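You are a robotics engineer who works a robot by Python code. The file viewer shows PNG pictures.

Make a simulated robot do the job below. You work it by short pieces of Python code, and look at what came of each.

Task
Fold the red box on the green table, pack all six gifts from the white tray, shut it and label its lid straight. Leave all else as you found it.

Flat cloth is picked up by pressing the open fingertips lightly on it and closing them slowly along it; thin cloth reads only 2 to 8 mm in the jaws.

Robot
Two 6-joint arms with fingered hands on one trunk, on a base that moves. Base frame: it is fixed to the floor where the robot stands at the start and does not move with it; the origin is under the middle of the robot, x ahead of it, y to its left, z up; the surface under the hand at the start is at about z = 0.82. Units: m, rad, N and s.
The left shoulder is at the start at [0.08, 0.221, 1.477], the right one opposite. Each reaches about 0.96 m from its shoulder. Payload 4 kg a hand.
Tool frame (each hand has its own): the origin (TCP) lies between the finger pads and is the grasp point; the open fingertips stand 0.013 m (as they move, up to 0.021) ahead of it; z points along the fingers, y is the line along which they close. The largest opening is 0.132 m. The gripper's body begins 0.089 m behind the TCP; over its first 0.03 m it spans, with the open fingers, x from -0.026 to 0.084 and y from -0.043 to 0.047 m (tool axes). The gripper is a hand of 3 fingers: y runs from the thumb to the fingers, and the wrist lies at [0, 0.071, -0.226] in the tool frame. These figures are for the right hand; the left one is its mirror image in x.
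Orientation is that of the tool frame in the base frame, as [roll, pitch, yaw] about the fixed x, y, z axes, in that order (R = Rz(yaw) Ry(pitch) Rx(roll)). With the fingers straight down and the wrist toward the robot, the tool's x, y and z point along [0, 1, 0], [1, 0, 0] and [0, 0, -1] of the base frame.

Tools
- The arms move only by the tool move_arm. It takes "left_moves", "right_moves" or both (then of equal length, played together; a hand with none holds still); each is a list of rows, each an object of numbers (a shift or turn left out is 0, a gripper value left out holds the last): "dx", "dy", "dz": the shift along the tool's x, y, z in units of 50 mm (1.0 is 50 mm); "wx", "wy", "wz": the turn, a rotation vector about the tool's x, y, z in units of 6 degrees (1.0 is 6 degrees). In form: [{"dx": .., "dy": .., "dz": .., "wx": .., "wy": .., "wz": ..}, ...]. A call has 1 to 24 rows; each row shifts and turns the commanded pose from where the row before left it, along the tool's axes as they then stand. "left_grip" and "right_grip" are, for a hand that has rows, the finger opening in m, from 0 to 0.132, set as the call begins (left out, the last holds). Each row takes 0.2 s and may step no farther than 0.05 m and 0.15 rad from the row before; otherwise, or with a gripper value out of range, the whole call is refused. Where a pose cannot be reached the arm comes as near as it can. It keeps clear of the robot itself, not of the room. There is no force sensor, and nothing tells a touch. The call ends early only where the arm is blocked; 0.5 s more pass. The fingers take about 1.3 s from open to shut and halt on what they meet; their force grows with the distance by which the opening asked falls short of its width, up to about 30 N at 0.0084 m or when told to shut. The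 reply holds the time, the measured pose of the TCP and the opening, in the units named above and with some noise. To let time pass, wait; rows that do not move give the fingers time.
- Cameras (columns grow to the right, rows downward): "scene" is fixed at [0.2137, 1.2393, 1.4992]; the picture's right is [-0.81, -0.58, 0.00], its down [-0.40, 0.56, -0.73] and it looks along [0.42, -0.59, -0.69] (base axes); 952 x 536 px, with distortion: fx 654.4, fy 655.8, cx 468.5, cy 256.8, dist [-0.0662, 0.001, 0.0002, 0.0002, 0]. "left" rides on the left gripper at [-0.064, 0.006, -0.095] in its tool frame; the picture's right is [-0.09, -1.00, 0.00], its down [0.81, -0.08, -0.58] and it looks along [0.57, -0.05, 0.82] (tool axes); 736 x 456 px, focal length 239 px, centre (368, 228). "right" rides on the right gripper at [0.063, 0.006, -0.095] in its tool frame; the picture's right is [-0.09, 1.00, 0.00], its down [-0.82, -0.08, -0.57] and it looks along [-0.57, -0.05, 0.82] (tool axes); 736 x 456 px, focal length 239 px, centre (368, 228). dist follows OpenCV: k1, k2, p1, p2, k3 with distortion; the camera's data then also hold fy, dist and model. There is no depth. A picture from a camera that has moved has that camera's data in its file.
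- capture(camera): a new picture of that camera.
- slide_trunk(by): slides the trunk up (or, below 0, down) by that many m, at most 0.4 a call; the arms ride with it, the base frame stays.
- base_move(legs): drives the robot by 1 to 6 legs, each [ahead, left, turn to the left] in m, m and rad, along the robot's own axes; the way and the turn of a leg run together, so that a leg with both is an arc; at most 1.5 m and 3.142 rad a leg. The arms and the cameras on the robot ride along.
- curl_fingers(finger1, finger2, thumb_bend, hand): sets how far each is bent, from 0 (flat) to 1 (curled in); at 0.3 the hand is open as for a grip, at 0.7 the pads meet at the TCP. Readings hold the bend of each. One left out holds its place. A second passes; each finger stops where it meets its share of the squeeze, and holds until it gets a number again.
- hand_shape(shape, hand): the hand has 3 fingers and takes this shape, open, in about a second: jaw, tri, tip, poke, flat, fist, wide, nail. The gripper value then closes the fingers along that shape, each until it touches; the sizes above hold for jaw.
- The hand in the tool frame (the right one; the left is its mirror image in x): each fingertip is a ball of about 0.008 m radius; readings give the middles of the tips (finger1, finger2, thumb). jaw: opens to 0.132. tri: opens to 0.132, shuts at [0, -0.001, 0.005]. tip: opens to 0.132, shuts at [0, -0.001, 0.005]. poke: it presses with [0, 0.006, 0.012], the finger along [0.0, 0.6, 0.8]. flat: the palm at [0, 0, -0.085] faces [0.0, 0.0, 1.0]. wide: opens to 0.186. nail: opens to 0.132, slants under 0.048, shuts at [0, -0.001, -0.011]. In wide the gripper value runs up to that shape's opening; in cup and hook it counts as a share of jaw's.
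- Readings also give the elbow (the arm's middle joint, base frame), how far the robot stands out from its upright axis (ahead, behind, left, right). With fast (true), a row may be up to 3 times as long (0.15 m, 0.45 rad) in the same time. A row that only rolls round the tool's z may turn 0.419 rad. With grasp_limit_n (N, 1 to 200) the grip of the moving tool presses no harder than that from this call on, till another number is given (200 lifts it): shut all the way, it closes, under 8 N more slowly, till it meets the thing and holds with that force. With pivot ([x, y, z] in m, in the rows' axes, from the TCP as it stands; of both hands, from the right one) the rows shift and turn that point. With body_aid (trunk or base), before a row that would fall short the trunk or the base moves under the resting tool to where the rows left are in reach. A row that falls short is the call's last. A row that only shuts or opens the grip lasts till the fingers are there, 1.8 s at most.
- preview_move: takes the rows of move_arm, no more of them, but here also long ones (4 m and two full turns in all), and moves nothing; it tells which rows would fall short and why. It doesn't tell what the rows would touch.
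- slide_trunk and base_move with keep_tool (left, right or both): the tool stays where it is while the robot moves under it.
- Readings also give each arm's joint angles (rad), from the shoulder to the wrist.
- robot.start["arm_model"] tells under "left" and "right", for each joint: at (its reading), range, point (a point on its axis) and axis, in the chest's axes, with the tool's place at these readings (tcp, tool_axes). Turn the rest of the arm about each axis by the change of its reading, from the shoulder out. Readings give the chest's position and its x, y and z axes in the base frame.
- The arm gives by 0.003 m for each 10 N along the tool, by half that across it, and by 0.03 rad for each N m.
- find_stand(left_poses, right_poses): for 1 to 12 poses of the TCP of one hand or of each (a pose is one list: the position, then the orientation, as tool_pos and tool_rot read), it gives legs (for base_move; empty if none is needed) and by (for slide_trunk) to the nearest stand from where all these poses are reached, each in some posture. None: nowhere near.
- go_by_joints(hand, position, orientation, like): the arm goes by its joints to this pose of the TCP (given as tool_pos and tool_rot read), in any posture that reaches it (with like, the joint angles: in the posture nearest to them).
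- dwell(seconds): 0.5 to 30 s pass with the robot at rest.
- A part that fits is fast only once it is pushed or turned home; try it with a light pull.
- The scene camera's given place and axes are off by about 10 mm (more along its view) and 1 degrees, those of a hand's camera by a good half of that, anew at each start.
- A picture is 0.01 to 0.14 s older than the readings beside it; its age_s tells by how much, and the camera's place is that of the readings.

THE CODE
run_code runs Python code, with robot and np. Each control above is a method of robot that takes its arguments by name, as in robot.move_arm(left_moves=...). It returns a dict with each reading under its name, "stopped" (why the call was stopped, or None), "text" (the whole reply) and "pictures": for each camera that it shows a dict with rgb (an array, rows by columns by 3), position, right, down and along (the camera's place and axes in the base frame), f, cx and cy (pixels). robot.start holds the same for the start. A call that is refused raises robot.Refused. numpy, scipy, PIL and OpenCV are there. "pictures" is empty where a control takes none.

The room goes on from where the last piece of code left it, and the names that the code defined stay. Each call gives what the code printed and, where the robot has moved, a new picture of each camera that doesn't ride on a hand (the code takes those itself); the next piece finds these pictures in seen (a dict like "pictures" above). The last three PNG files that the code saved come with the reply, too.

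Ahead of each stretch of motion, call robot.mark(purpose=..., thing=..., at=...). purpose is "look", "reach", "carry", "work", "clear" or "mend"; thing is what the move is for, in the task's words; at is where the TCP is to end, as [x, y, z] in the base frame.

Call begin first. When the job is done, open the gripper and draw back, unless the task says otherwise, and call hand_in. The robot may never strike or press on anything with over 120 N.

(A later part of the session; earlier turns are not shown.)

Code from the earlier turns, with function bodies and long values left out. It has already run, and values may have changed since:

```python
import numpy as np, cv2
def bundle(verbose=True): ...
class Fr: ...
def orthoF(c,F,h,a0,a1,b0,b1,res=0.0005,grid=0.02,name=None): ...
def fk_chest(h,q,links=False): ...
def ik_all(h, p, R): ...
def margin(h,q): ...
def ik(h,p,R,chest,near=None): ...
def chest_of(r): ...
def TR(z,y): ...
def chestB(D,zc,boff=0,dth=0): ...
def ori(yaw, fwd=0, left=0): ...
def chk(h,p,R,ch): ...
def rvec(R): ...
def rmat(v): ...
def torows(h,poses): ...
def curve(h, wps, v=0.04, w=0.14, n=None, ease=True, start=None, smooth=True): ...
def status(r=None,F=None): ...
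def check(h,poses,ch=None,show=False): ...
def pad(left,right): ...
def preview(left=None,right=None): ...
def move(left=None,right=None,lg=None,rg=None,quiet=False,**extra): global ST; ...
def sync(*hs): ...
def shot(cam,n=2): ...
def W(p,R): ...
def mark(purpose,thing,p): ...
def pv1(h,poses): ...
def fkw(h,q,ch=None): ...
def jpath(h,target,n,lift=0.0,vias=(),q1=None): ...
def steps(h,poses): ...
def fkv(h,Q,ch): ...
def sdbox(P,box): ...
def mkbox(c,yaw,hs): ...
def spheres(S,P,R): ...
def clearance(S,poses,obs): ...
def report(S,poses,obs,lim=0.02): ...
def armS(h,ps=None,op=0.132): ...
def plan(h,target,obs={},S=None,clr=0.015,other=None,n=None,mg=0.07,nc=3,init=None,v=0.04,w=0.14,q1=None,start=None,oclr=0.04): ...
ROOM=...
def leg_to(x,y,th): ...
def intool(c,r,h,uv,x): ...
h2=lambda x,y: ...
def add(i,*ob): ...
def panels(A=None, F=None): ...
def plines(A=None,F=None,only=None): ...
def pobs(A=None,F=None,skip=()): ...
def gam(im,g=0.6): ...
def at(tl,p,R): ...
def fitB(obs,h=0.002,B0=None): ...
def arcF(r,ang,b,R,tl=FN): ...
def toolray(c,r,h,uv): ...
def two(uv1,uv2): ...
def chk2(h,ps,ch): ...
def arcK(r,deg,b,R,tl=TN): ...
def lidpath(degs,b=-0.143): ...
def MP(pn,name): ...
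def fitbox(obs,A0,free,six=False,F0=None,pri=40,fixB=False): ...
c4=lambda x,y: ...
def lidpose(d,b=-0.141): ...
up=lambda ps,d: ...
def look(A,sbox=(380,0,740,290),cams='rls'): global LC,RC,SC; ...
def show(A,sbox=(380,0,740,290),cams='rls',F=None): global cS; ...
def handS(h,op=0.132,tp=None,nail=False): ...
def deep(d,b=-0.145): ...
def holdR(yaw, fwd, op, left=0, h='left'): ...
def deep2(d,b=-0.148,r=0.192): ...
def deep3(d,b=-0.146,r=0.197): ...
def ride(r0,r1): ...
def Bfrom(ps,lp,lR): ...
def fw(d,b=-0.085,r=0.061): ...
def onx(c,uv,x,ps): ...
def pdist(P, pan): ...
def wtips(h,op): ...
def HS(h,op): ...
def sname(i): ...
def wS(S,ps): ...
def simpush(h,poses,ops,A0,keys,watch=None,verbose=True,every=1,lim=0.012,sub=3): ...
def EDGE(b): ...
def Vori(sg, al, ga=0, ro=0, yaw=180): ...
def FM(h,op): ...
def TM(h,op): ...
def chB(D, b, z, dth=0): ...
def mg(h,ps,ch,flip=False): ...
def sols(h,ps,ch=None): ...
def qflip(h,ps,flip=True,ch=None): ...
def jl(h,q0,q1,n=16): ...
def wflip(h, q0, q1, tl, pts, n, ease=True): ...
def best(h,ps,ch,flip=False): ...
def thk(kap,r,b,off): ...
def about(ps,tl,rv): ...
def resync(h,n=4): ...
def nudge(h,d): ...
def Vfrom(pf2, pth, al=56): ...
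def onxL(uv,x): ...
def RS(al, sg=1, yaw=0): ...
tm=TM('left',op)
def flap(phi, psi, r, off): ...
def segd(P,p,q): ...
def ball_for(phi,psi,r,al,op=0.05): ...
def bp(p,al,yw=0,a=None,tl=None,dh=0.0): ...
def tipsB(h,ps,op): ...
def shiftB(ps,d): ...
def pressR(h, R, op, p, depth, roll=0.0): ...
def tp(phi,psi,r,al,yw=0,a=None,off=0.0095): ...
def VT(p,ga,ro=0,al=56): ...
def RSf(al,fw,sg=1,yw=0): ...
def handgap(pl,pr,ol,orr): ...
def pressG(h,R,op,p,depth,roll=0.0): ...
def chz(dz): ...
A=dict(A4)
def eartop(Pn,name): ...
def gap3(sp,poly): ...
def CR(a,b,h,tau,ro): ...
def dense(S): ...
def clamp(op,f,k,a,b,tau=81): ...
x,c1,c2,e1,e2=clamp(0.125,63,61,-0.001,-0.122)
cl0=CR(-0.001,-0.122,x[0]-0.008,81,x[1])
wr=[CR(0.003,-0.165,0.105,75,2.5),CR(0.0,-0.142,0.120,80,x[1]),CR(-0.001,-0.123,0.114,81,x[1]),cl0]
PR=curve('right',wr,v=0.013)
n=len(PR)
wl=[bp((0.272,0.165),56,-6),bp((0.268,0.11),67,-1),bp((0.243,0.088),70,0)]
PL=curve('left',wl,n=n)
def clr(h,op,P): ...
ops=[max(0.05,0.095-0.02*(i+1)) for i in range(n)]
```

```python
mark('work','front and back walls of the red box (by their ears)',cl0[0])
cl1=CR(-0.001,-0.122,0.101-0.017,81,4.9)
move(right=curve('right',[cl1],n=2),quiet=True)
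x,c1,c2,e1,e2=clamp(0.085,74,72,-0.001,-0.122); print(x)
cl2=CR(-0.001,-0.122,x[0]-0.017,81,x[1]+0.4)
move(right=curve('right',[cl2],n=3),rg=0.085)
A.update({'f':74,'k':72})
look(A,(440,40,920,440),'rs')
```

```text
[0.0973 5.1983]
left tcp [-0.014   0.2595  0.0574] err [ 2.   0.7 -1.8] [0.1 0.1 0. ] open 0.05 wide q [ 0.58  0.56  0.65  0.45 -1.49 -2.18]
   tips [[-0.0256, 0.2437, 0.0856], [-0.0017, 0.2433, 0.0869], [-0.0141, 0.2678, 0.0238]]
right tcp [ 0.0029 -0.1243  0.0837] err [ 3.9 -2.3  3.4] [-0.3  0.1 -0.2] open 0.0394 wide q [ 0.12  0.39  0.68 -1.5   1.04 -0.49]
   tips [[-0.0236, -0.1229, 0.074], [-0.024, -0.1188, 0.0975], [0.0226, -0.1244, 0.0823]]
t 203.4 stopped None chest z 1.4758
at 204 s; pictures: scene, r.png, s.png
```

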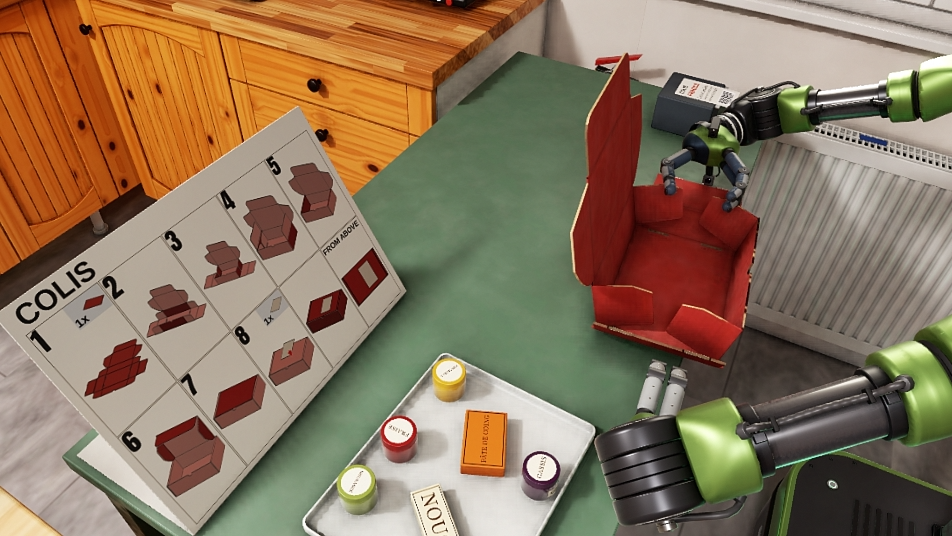

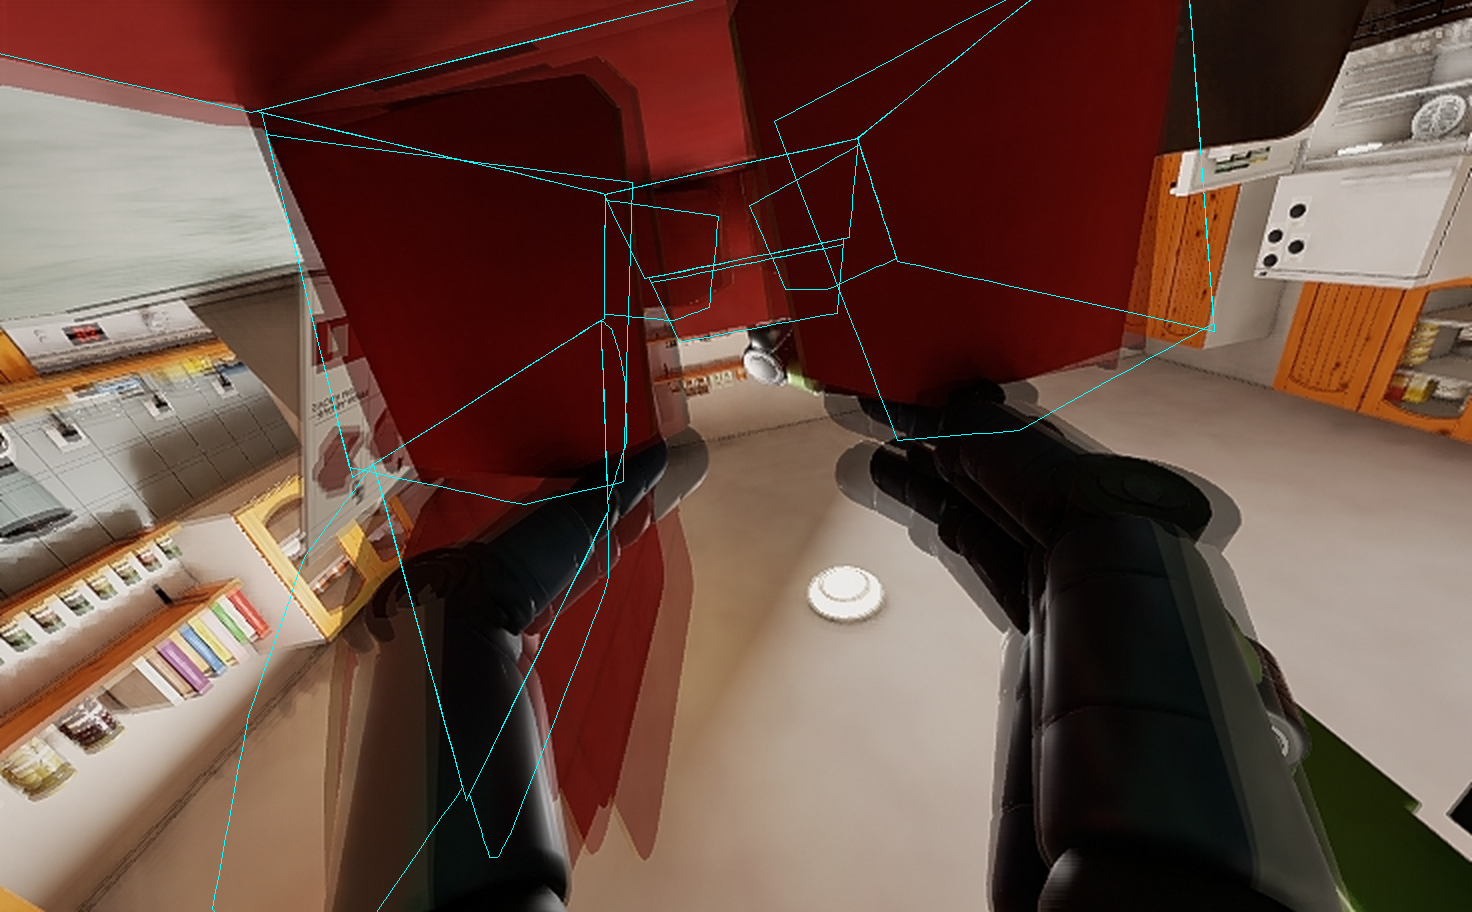

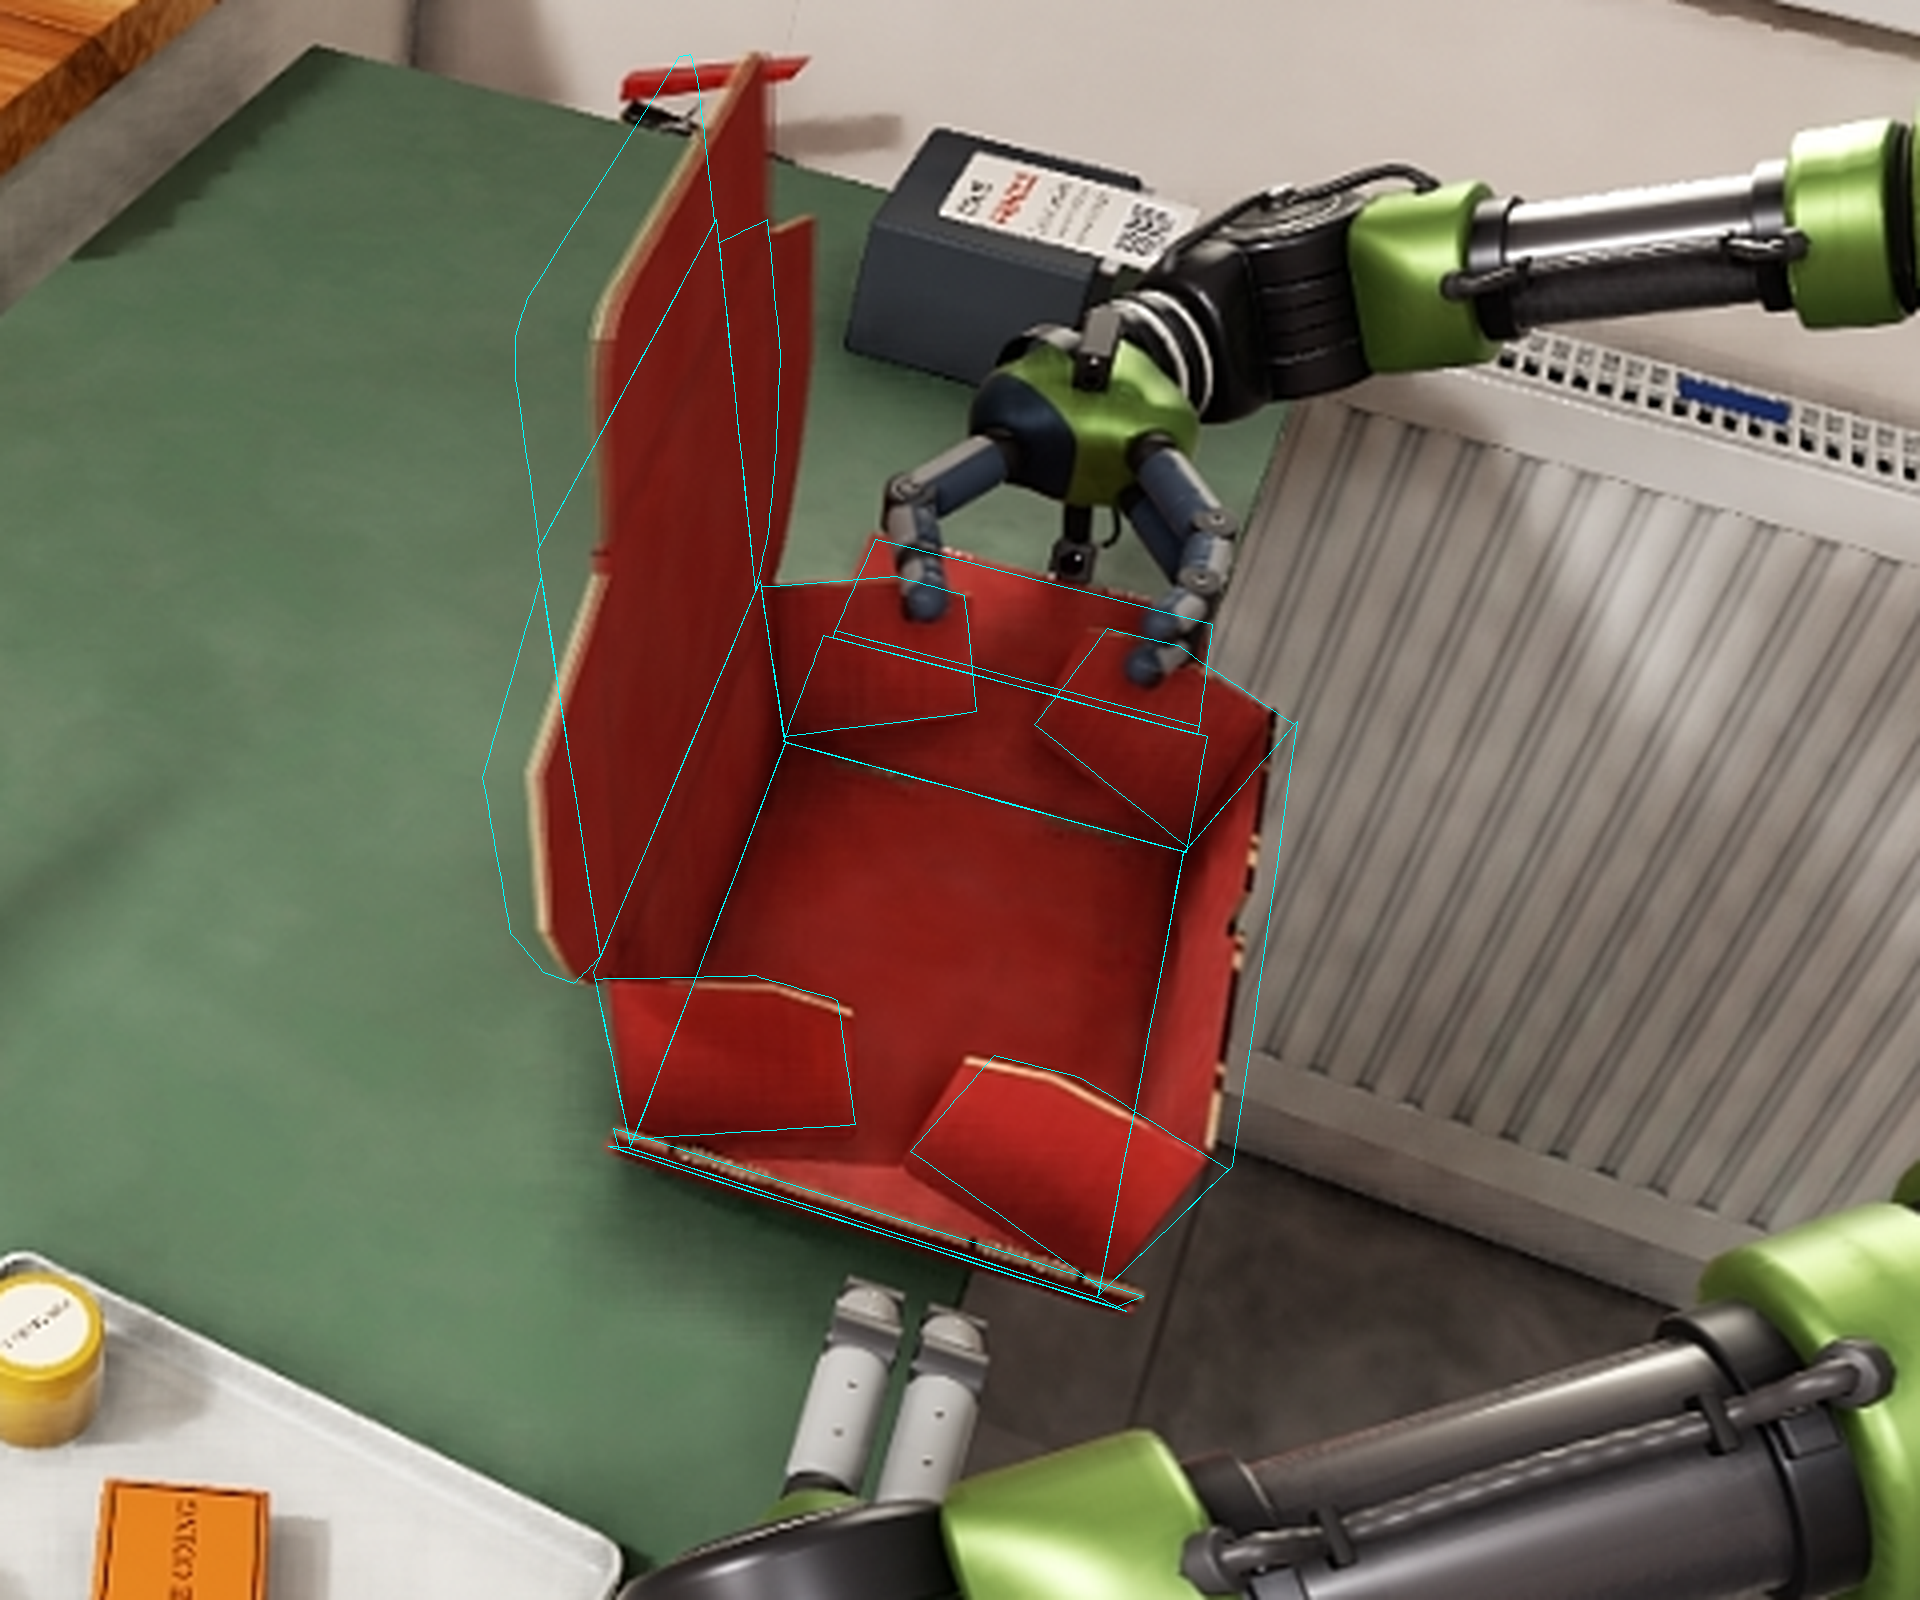

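```python
c=robot.capture(camera='right'); print({k:v for k,v in c.items() if k not in('pictures','text')}); print(c['text'][:600])
look(A,(440,40,920,440),'rs')
```

```text
{'stopped': None, 'taken': ''}
taken
at 204 s; pictures: r.png, s.png
```

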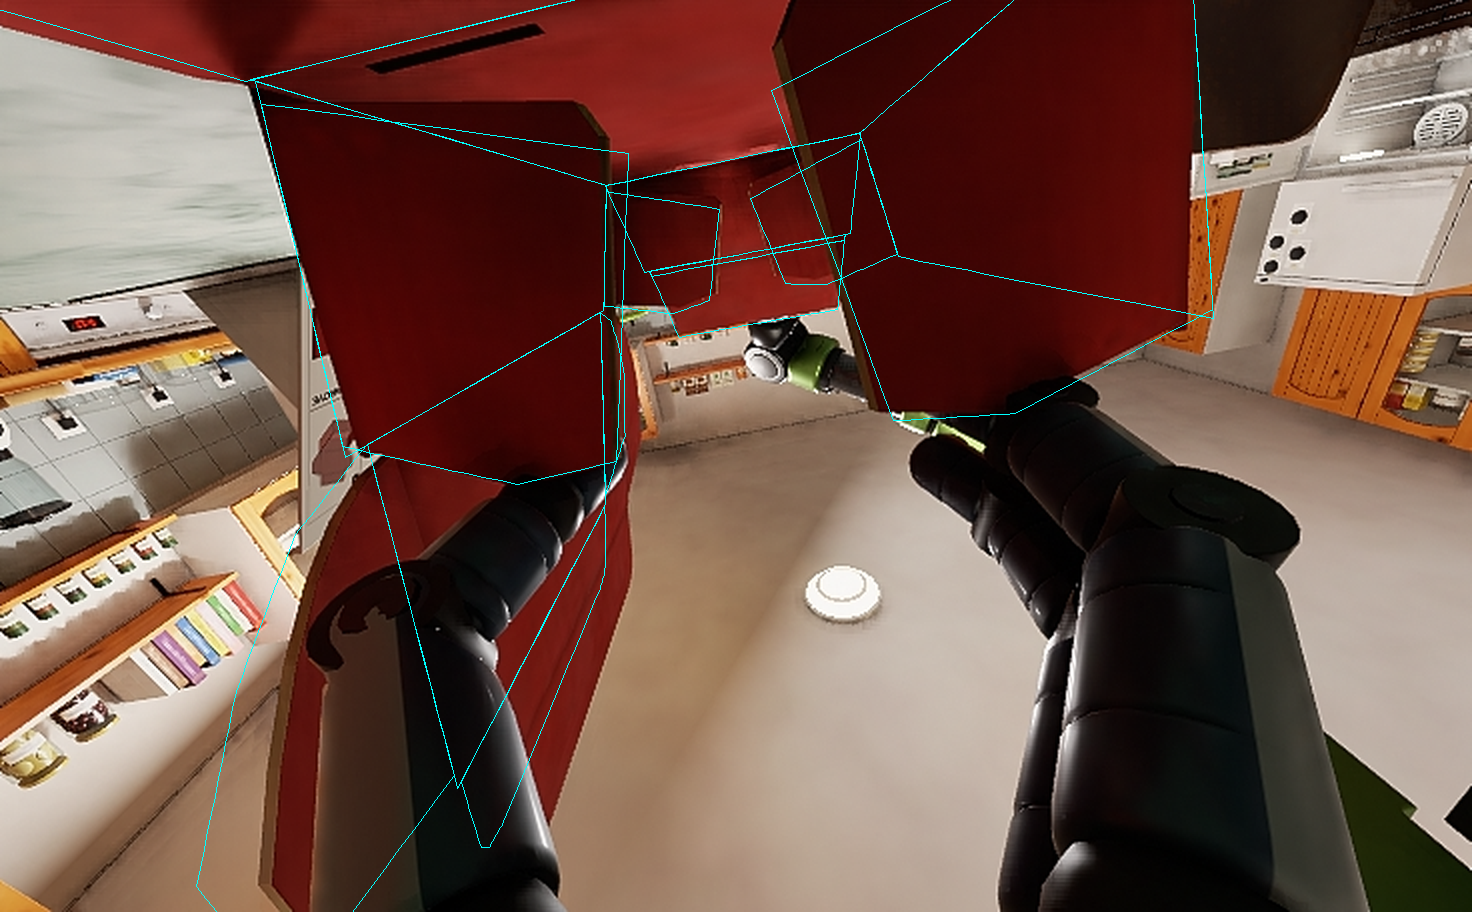

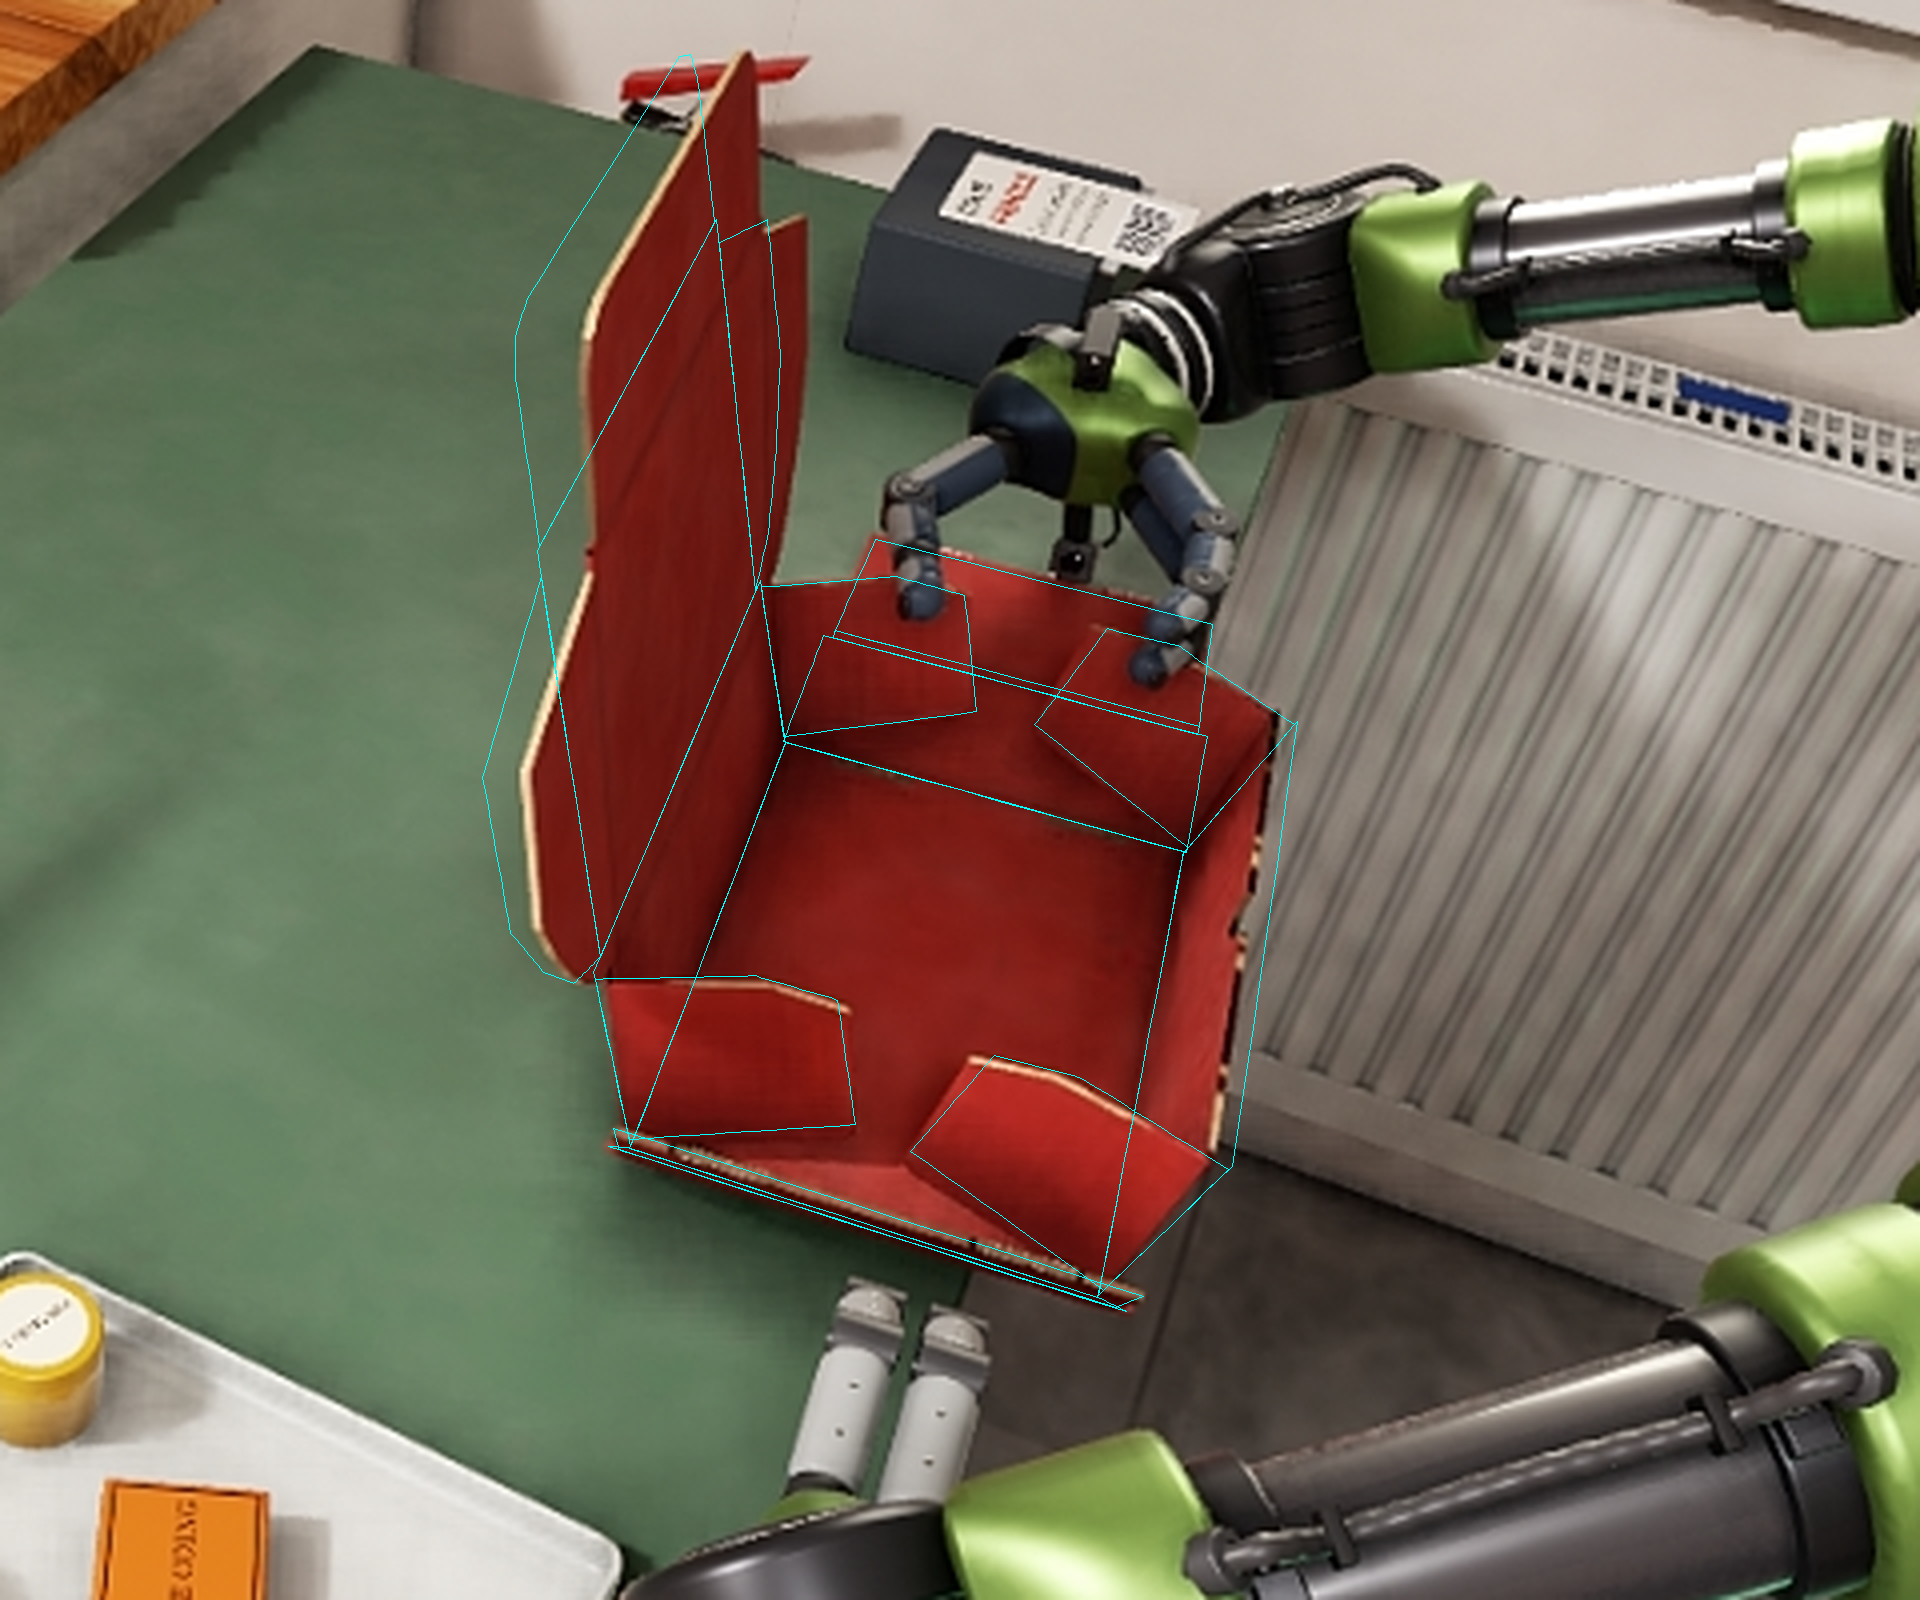

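```python
mark('work','front and back walls of the red box (by their ears)',cl2[0])
res=robot.curl_fingers(finger1=0.56,finger2=0.56,thumb_bend=0.56,hand='right')
print(res['text'][:1500])
ST=res; status()
A.update({'f':86,'k':84,'efr':65,'ekr':68})
look(A,(440,40,920,440),'rs')
```

```text
clock: 205.5
left_tool_pos: [0.2819, 0.7447, 0.8787]
left_tool_rot: [1.922, 0.0, 0.211]
left_opening: 0.05
left_shape: wide
left_bend: [0.55, 0.55, 0.55]
left_fingertips: [[-0.0117, 0.0319, 0.0051], [0.0122, 0.0333, 0.005], [-0.0001, -0.0344, 0.0038]]
left_joint angles: [0.585, 0.564, 0.0, 0.649, 0.452, -1.494, -2.183]
left_elbow: [0.012, 0.7266, 1.18]
right_tool_pos: [0.3806, 0.3725, 0.9074]
right_tool_rot: [2.593, 1.385, -1.904]
right_opening: 0.0426
right_shape: fingers
right_bend: [0.57, 0.56, 0.59]
right_fingertips: [[0.0123, 0.0296, 0.0055], [-0.0121, 0.0307, 0.0055], [-0.0006, -0.0274, 0.0035]]
right_joint angles: [0.122, 0.394, 0.0, 0.684, -1.497, 1.045, -0.494]
right_elbow: [0.0772, 0.137, 1.1454]
trunk travel left (down, up): [-0.729, 0.111]
robot x, y, heading: [-0.2085, 0.343, 0.141]
stands out: [0.663, 0.29, 0.586, 0.336]
chest position: [-0.2108, 0.3422, 1.4775]
chest axes: [[0.9905, 0.1372, -0.0015], [-0.1372, 0.9905, -0.0005], [0.0014, 0.0007, 1.0]]
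left tcp [-0.0166  0.261   0.0575] err [-0.6  2.2 -1.7] [0.1 0.  0. ] open 0.05 wide q [ 0.58  0.56  0.65  0.45 -1.49 -2.18]
   tips [[-0.0283, 0.2452, 0.0857], [-0.0044, 0.2448, 0.087], [-0.0167, 0.2692, 0.0239]]
right tcp [ 0.0021 -0.1236  0.0862] err [ 3.1 -1.6  5.9] [-0.1 -0.1 -0.2] open 0.0426 fingers q [ 0.12  0.39  0.68 -1.5   1.04 -0.49]
   tips [[-0.0286, -0.1201, 0.0761], [-0.0274, -0.1162, 0.1002], [0.0294, -0.1202, 0.0836]]
t 205.5 stopped None chest z 1.4775
at 205 s; pictures: scene, r.png, s.png
```

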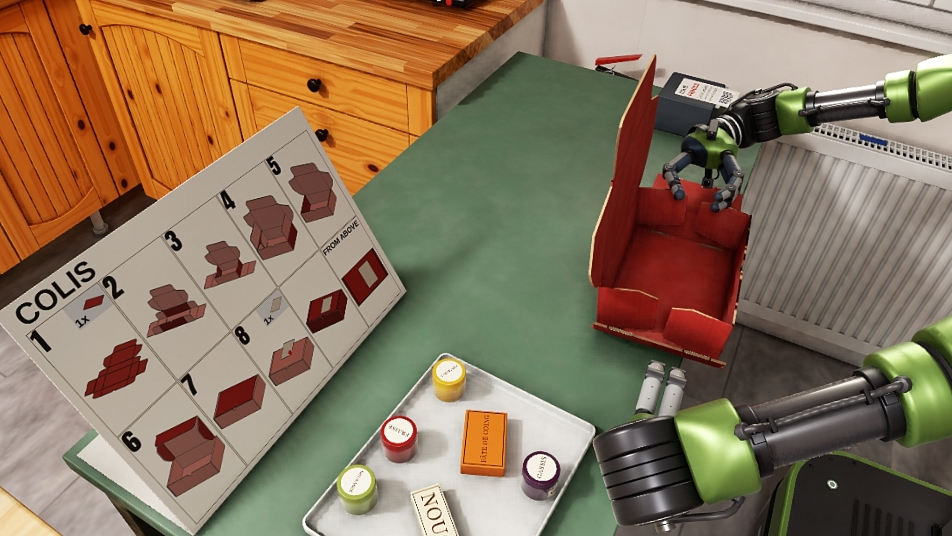

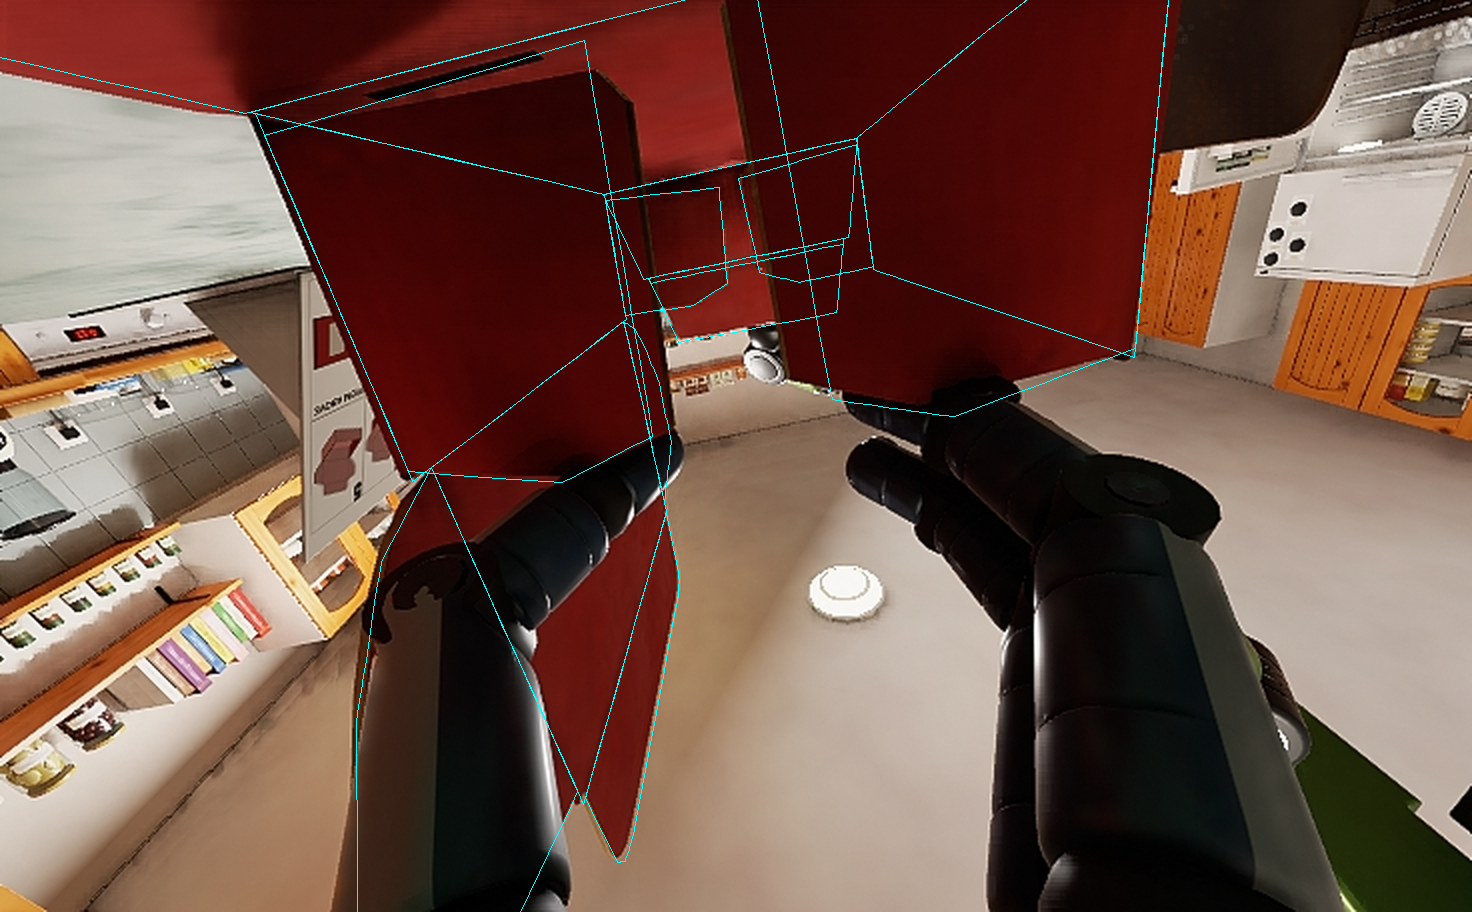

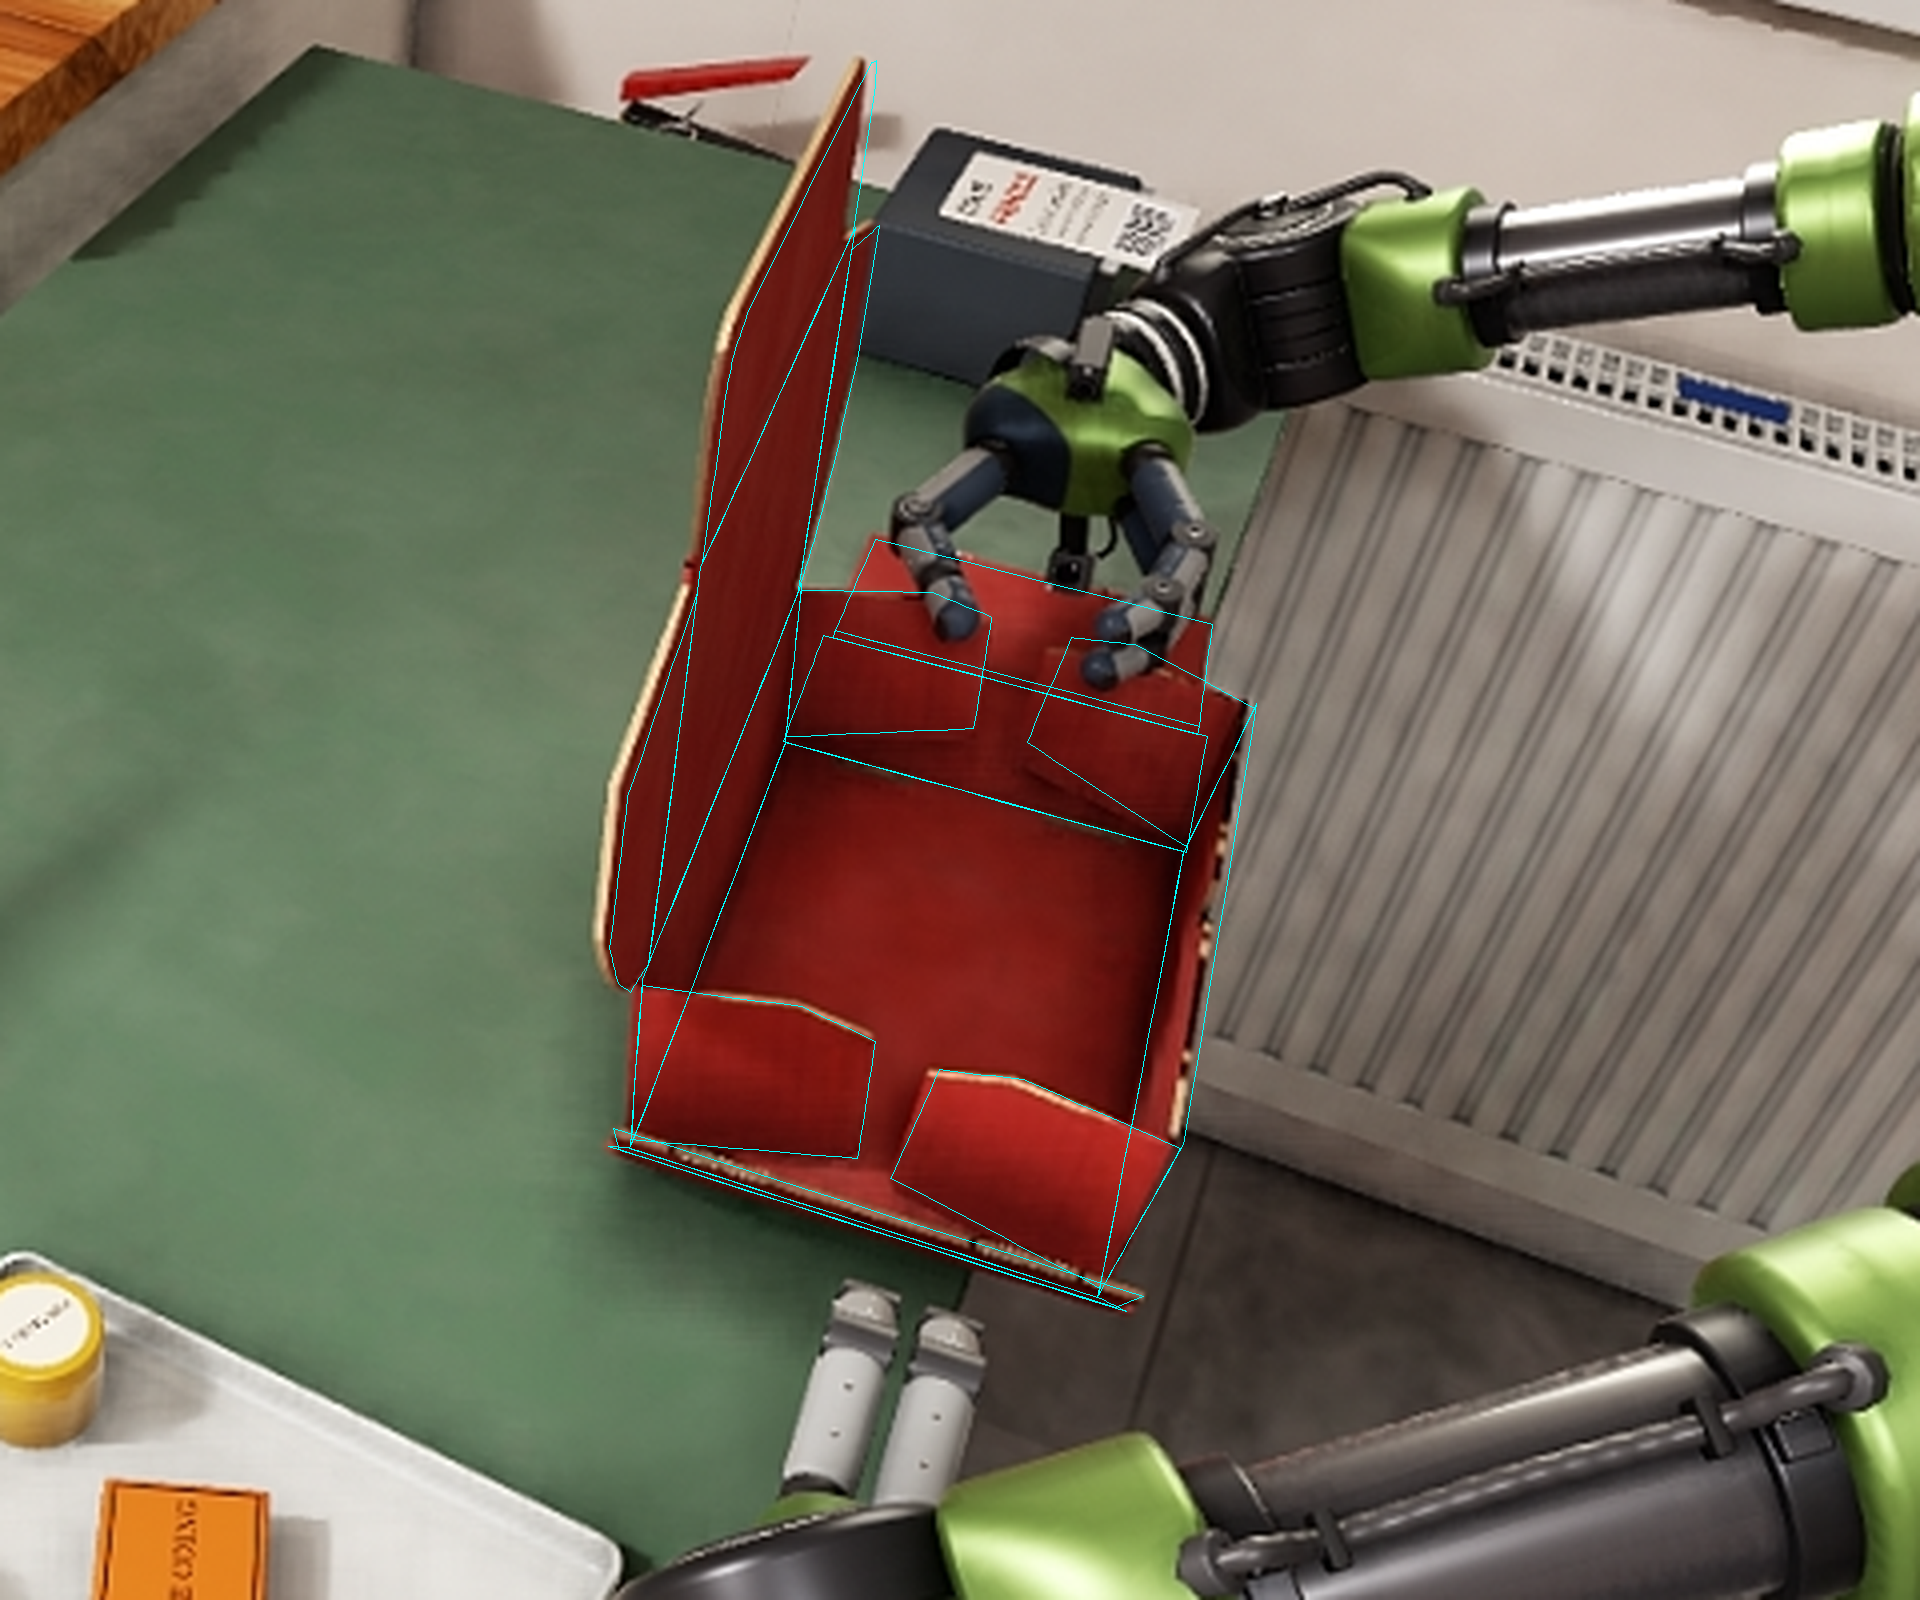

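```python
A.update({'f':87.5,'k':84,'efr':72,'ekr':72})
def fp(phi,psi,r,al,a=None): return bp(flap(phi,psi,r,0.0095),al,0,a=a)
TH=(0.1335,0.056)
def thp(al,p=TH,a=None): return bp(p,al,0,a=a,tl=tm)
wl=[fp(46,5,0.034,70),fp(62,13,0.034,70),fp(78,25,0.035,71),thp(68,(0.135,0.057)),thp(52),thp(36)]
for w_ in wl: print(tipsB('left',w_,0.05)[1:,1:].tolist())
PL=curve('left',wl,v=0.014,w=0.10)
check('left',PL); n=len(PL)
cl3=CR(-0.001,-0.122,0.0803-0.003,81,5.6+2.0)
PR=curve('right',[cl3],n=2); PR+= [PR[-1]]*(n-2)
check('left',curve('left',[thp(20),thp(5),thp(-12)],start=wl[-1]))
mark('work','left side wall of the red box',PL[-1][0])
move(left=PL,right=PR)
A.update({'sl':90,'tl':44,'il':44,'k':85})
look(A,(540,40,920,400),'rls')
```

```text
[[0.2125, 0.0828], [0.236, 0.0211]]
[[0.182, 0.1068], [0.2056, 0.0452]]
[[0.1425, 0.1207], [0.1649, 0.0586]]
[[0.1093, 0.1178], [0.135, 0.057]]
[[0.0921, 0.1074], [0.1335, 0.056]]
[[0.0795, 0.094], [0.1335, 0.056]]
left 17 rows; margins [0.52 0.52 0.51 0.47 0.43 0.41 0.39 0.39 0.39 0.39 0.4  0.39 0.37 0.36 0.34 0.33 0.32] max dq 0.10 end q [ 0.07  0.25  1.44 -0.07 -1.69 -1.58]
left 7 rows; margins [0.31 0.28 0.26 0.23 0.21 0.18 0.17] max dq 0.14 end q [-0.33  0.38  1.12 -0.85 -1.84 -1.26]
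left tcp [-0.0167  0.1095  0.0795] err [-0.7  0.8  0.6] [-0.1  0.2  0.4] open 0.0511 wide q [ 0.08  0.25  1.44 -0.07 -1.7  -1.58]
   tips [[-0.0288, 0.0798, 0.0954], [-0.0039, 0.0781, 0.0943], [-0.017, 0.1351, 0.0562]]
right tcp [ 0.0022 -0.1247  0.0848] err [ 3.2 -2.7  7.5] [-0.1 -0.3 -0.4] open 0.0419 fingers q [ 0.12  0.4   0.67 -1.52  1.04 -0.46]
   tips [[-0.031, -0.1206, 0.0762], [-0.0268, -0.1171, 0.0997], [0.026, -0.1224, 0.082]]
t 209.4 stopped None chest z 1.4771
at 209 s; pictures: scene, r.png, l.png, s.png
```

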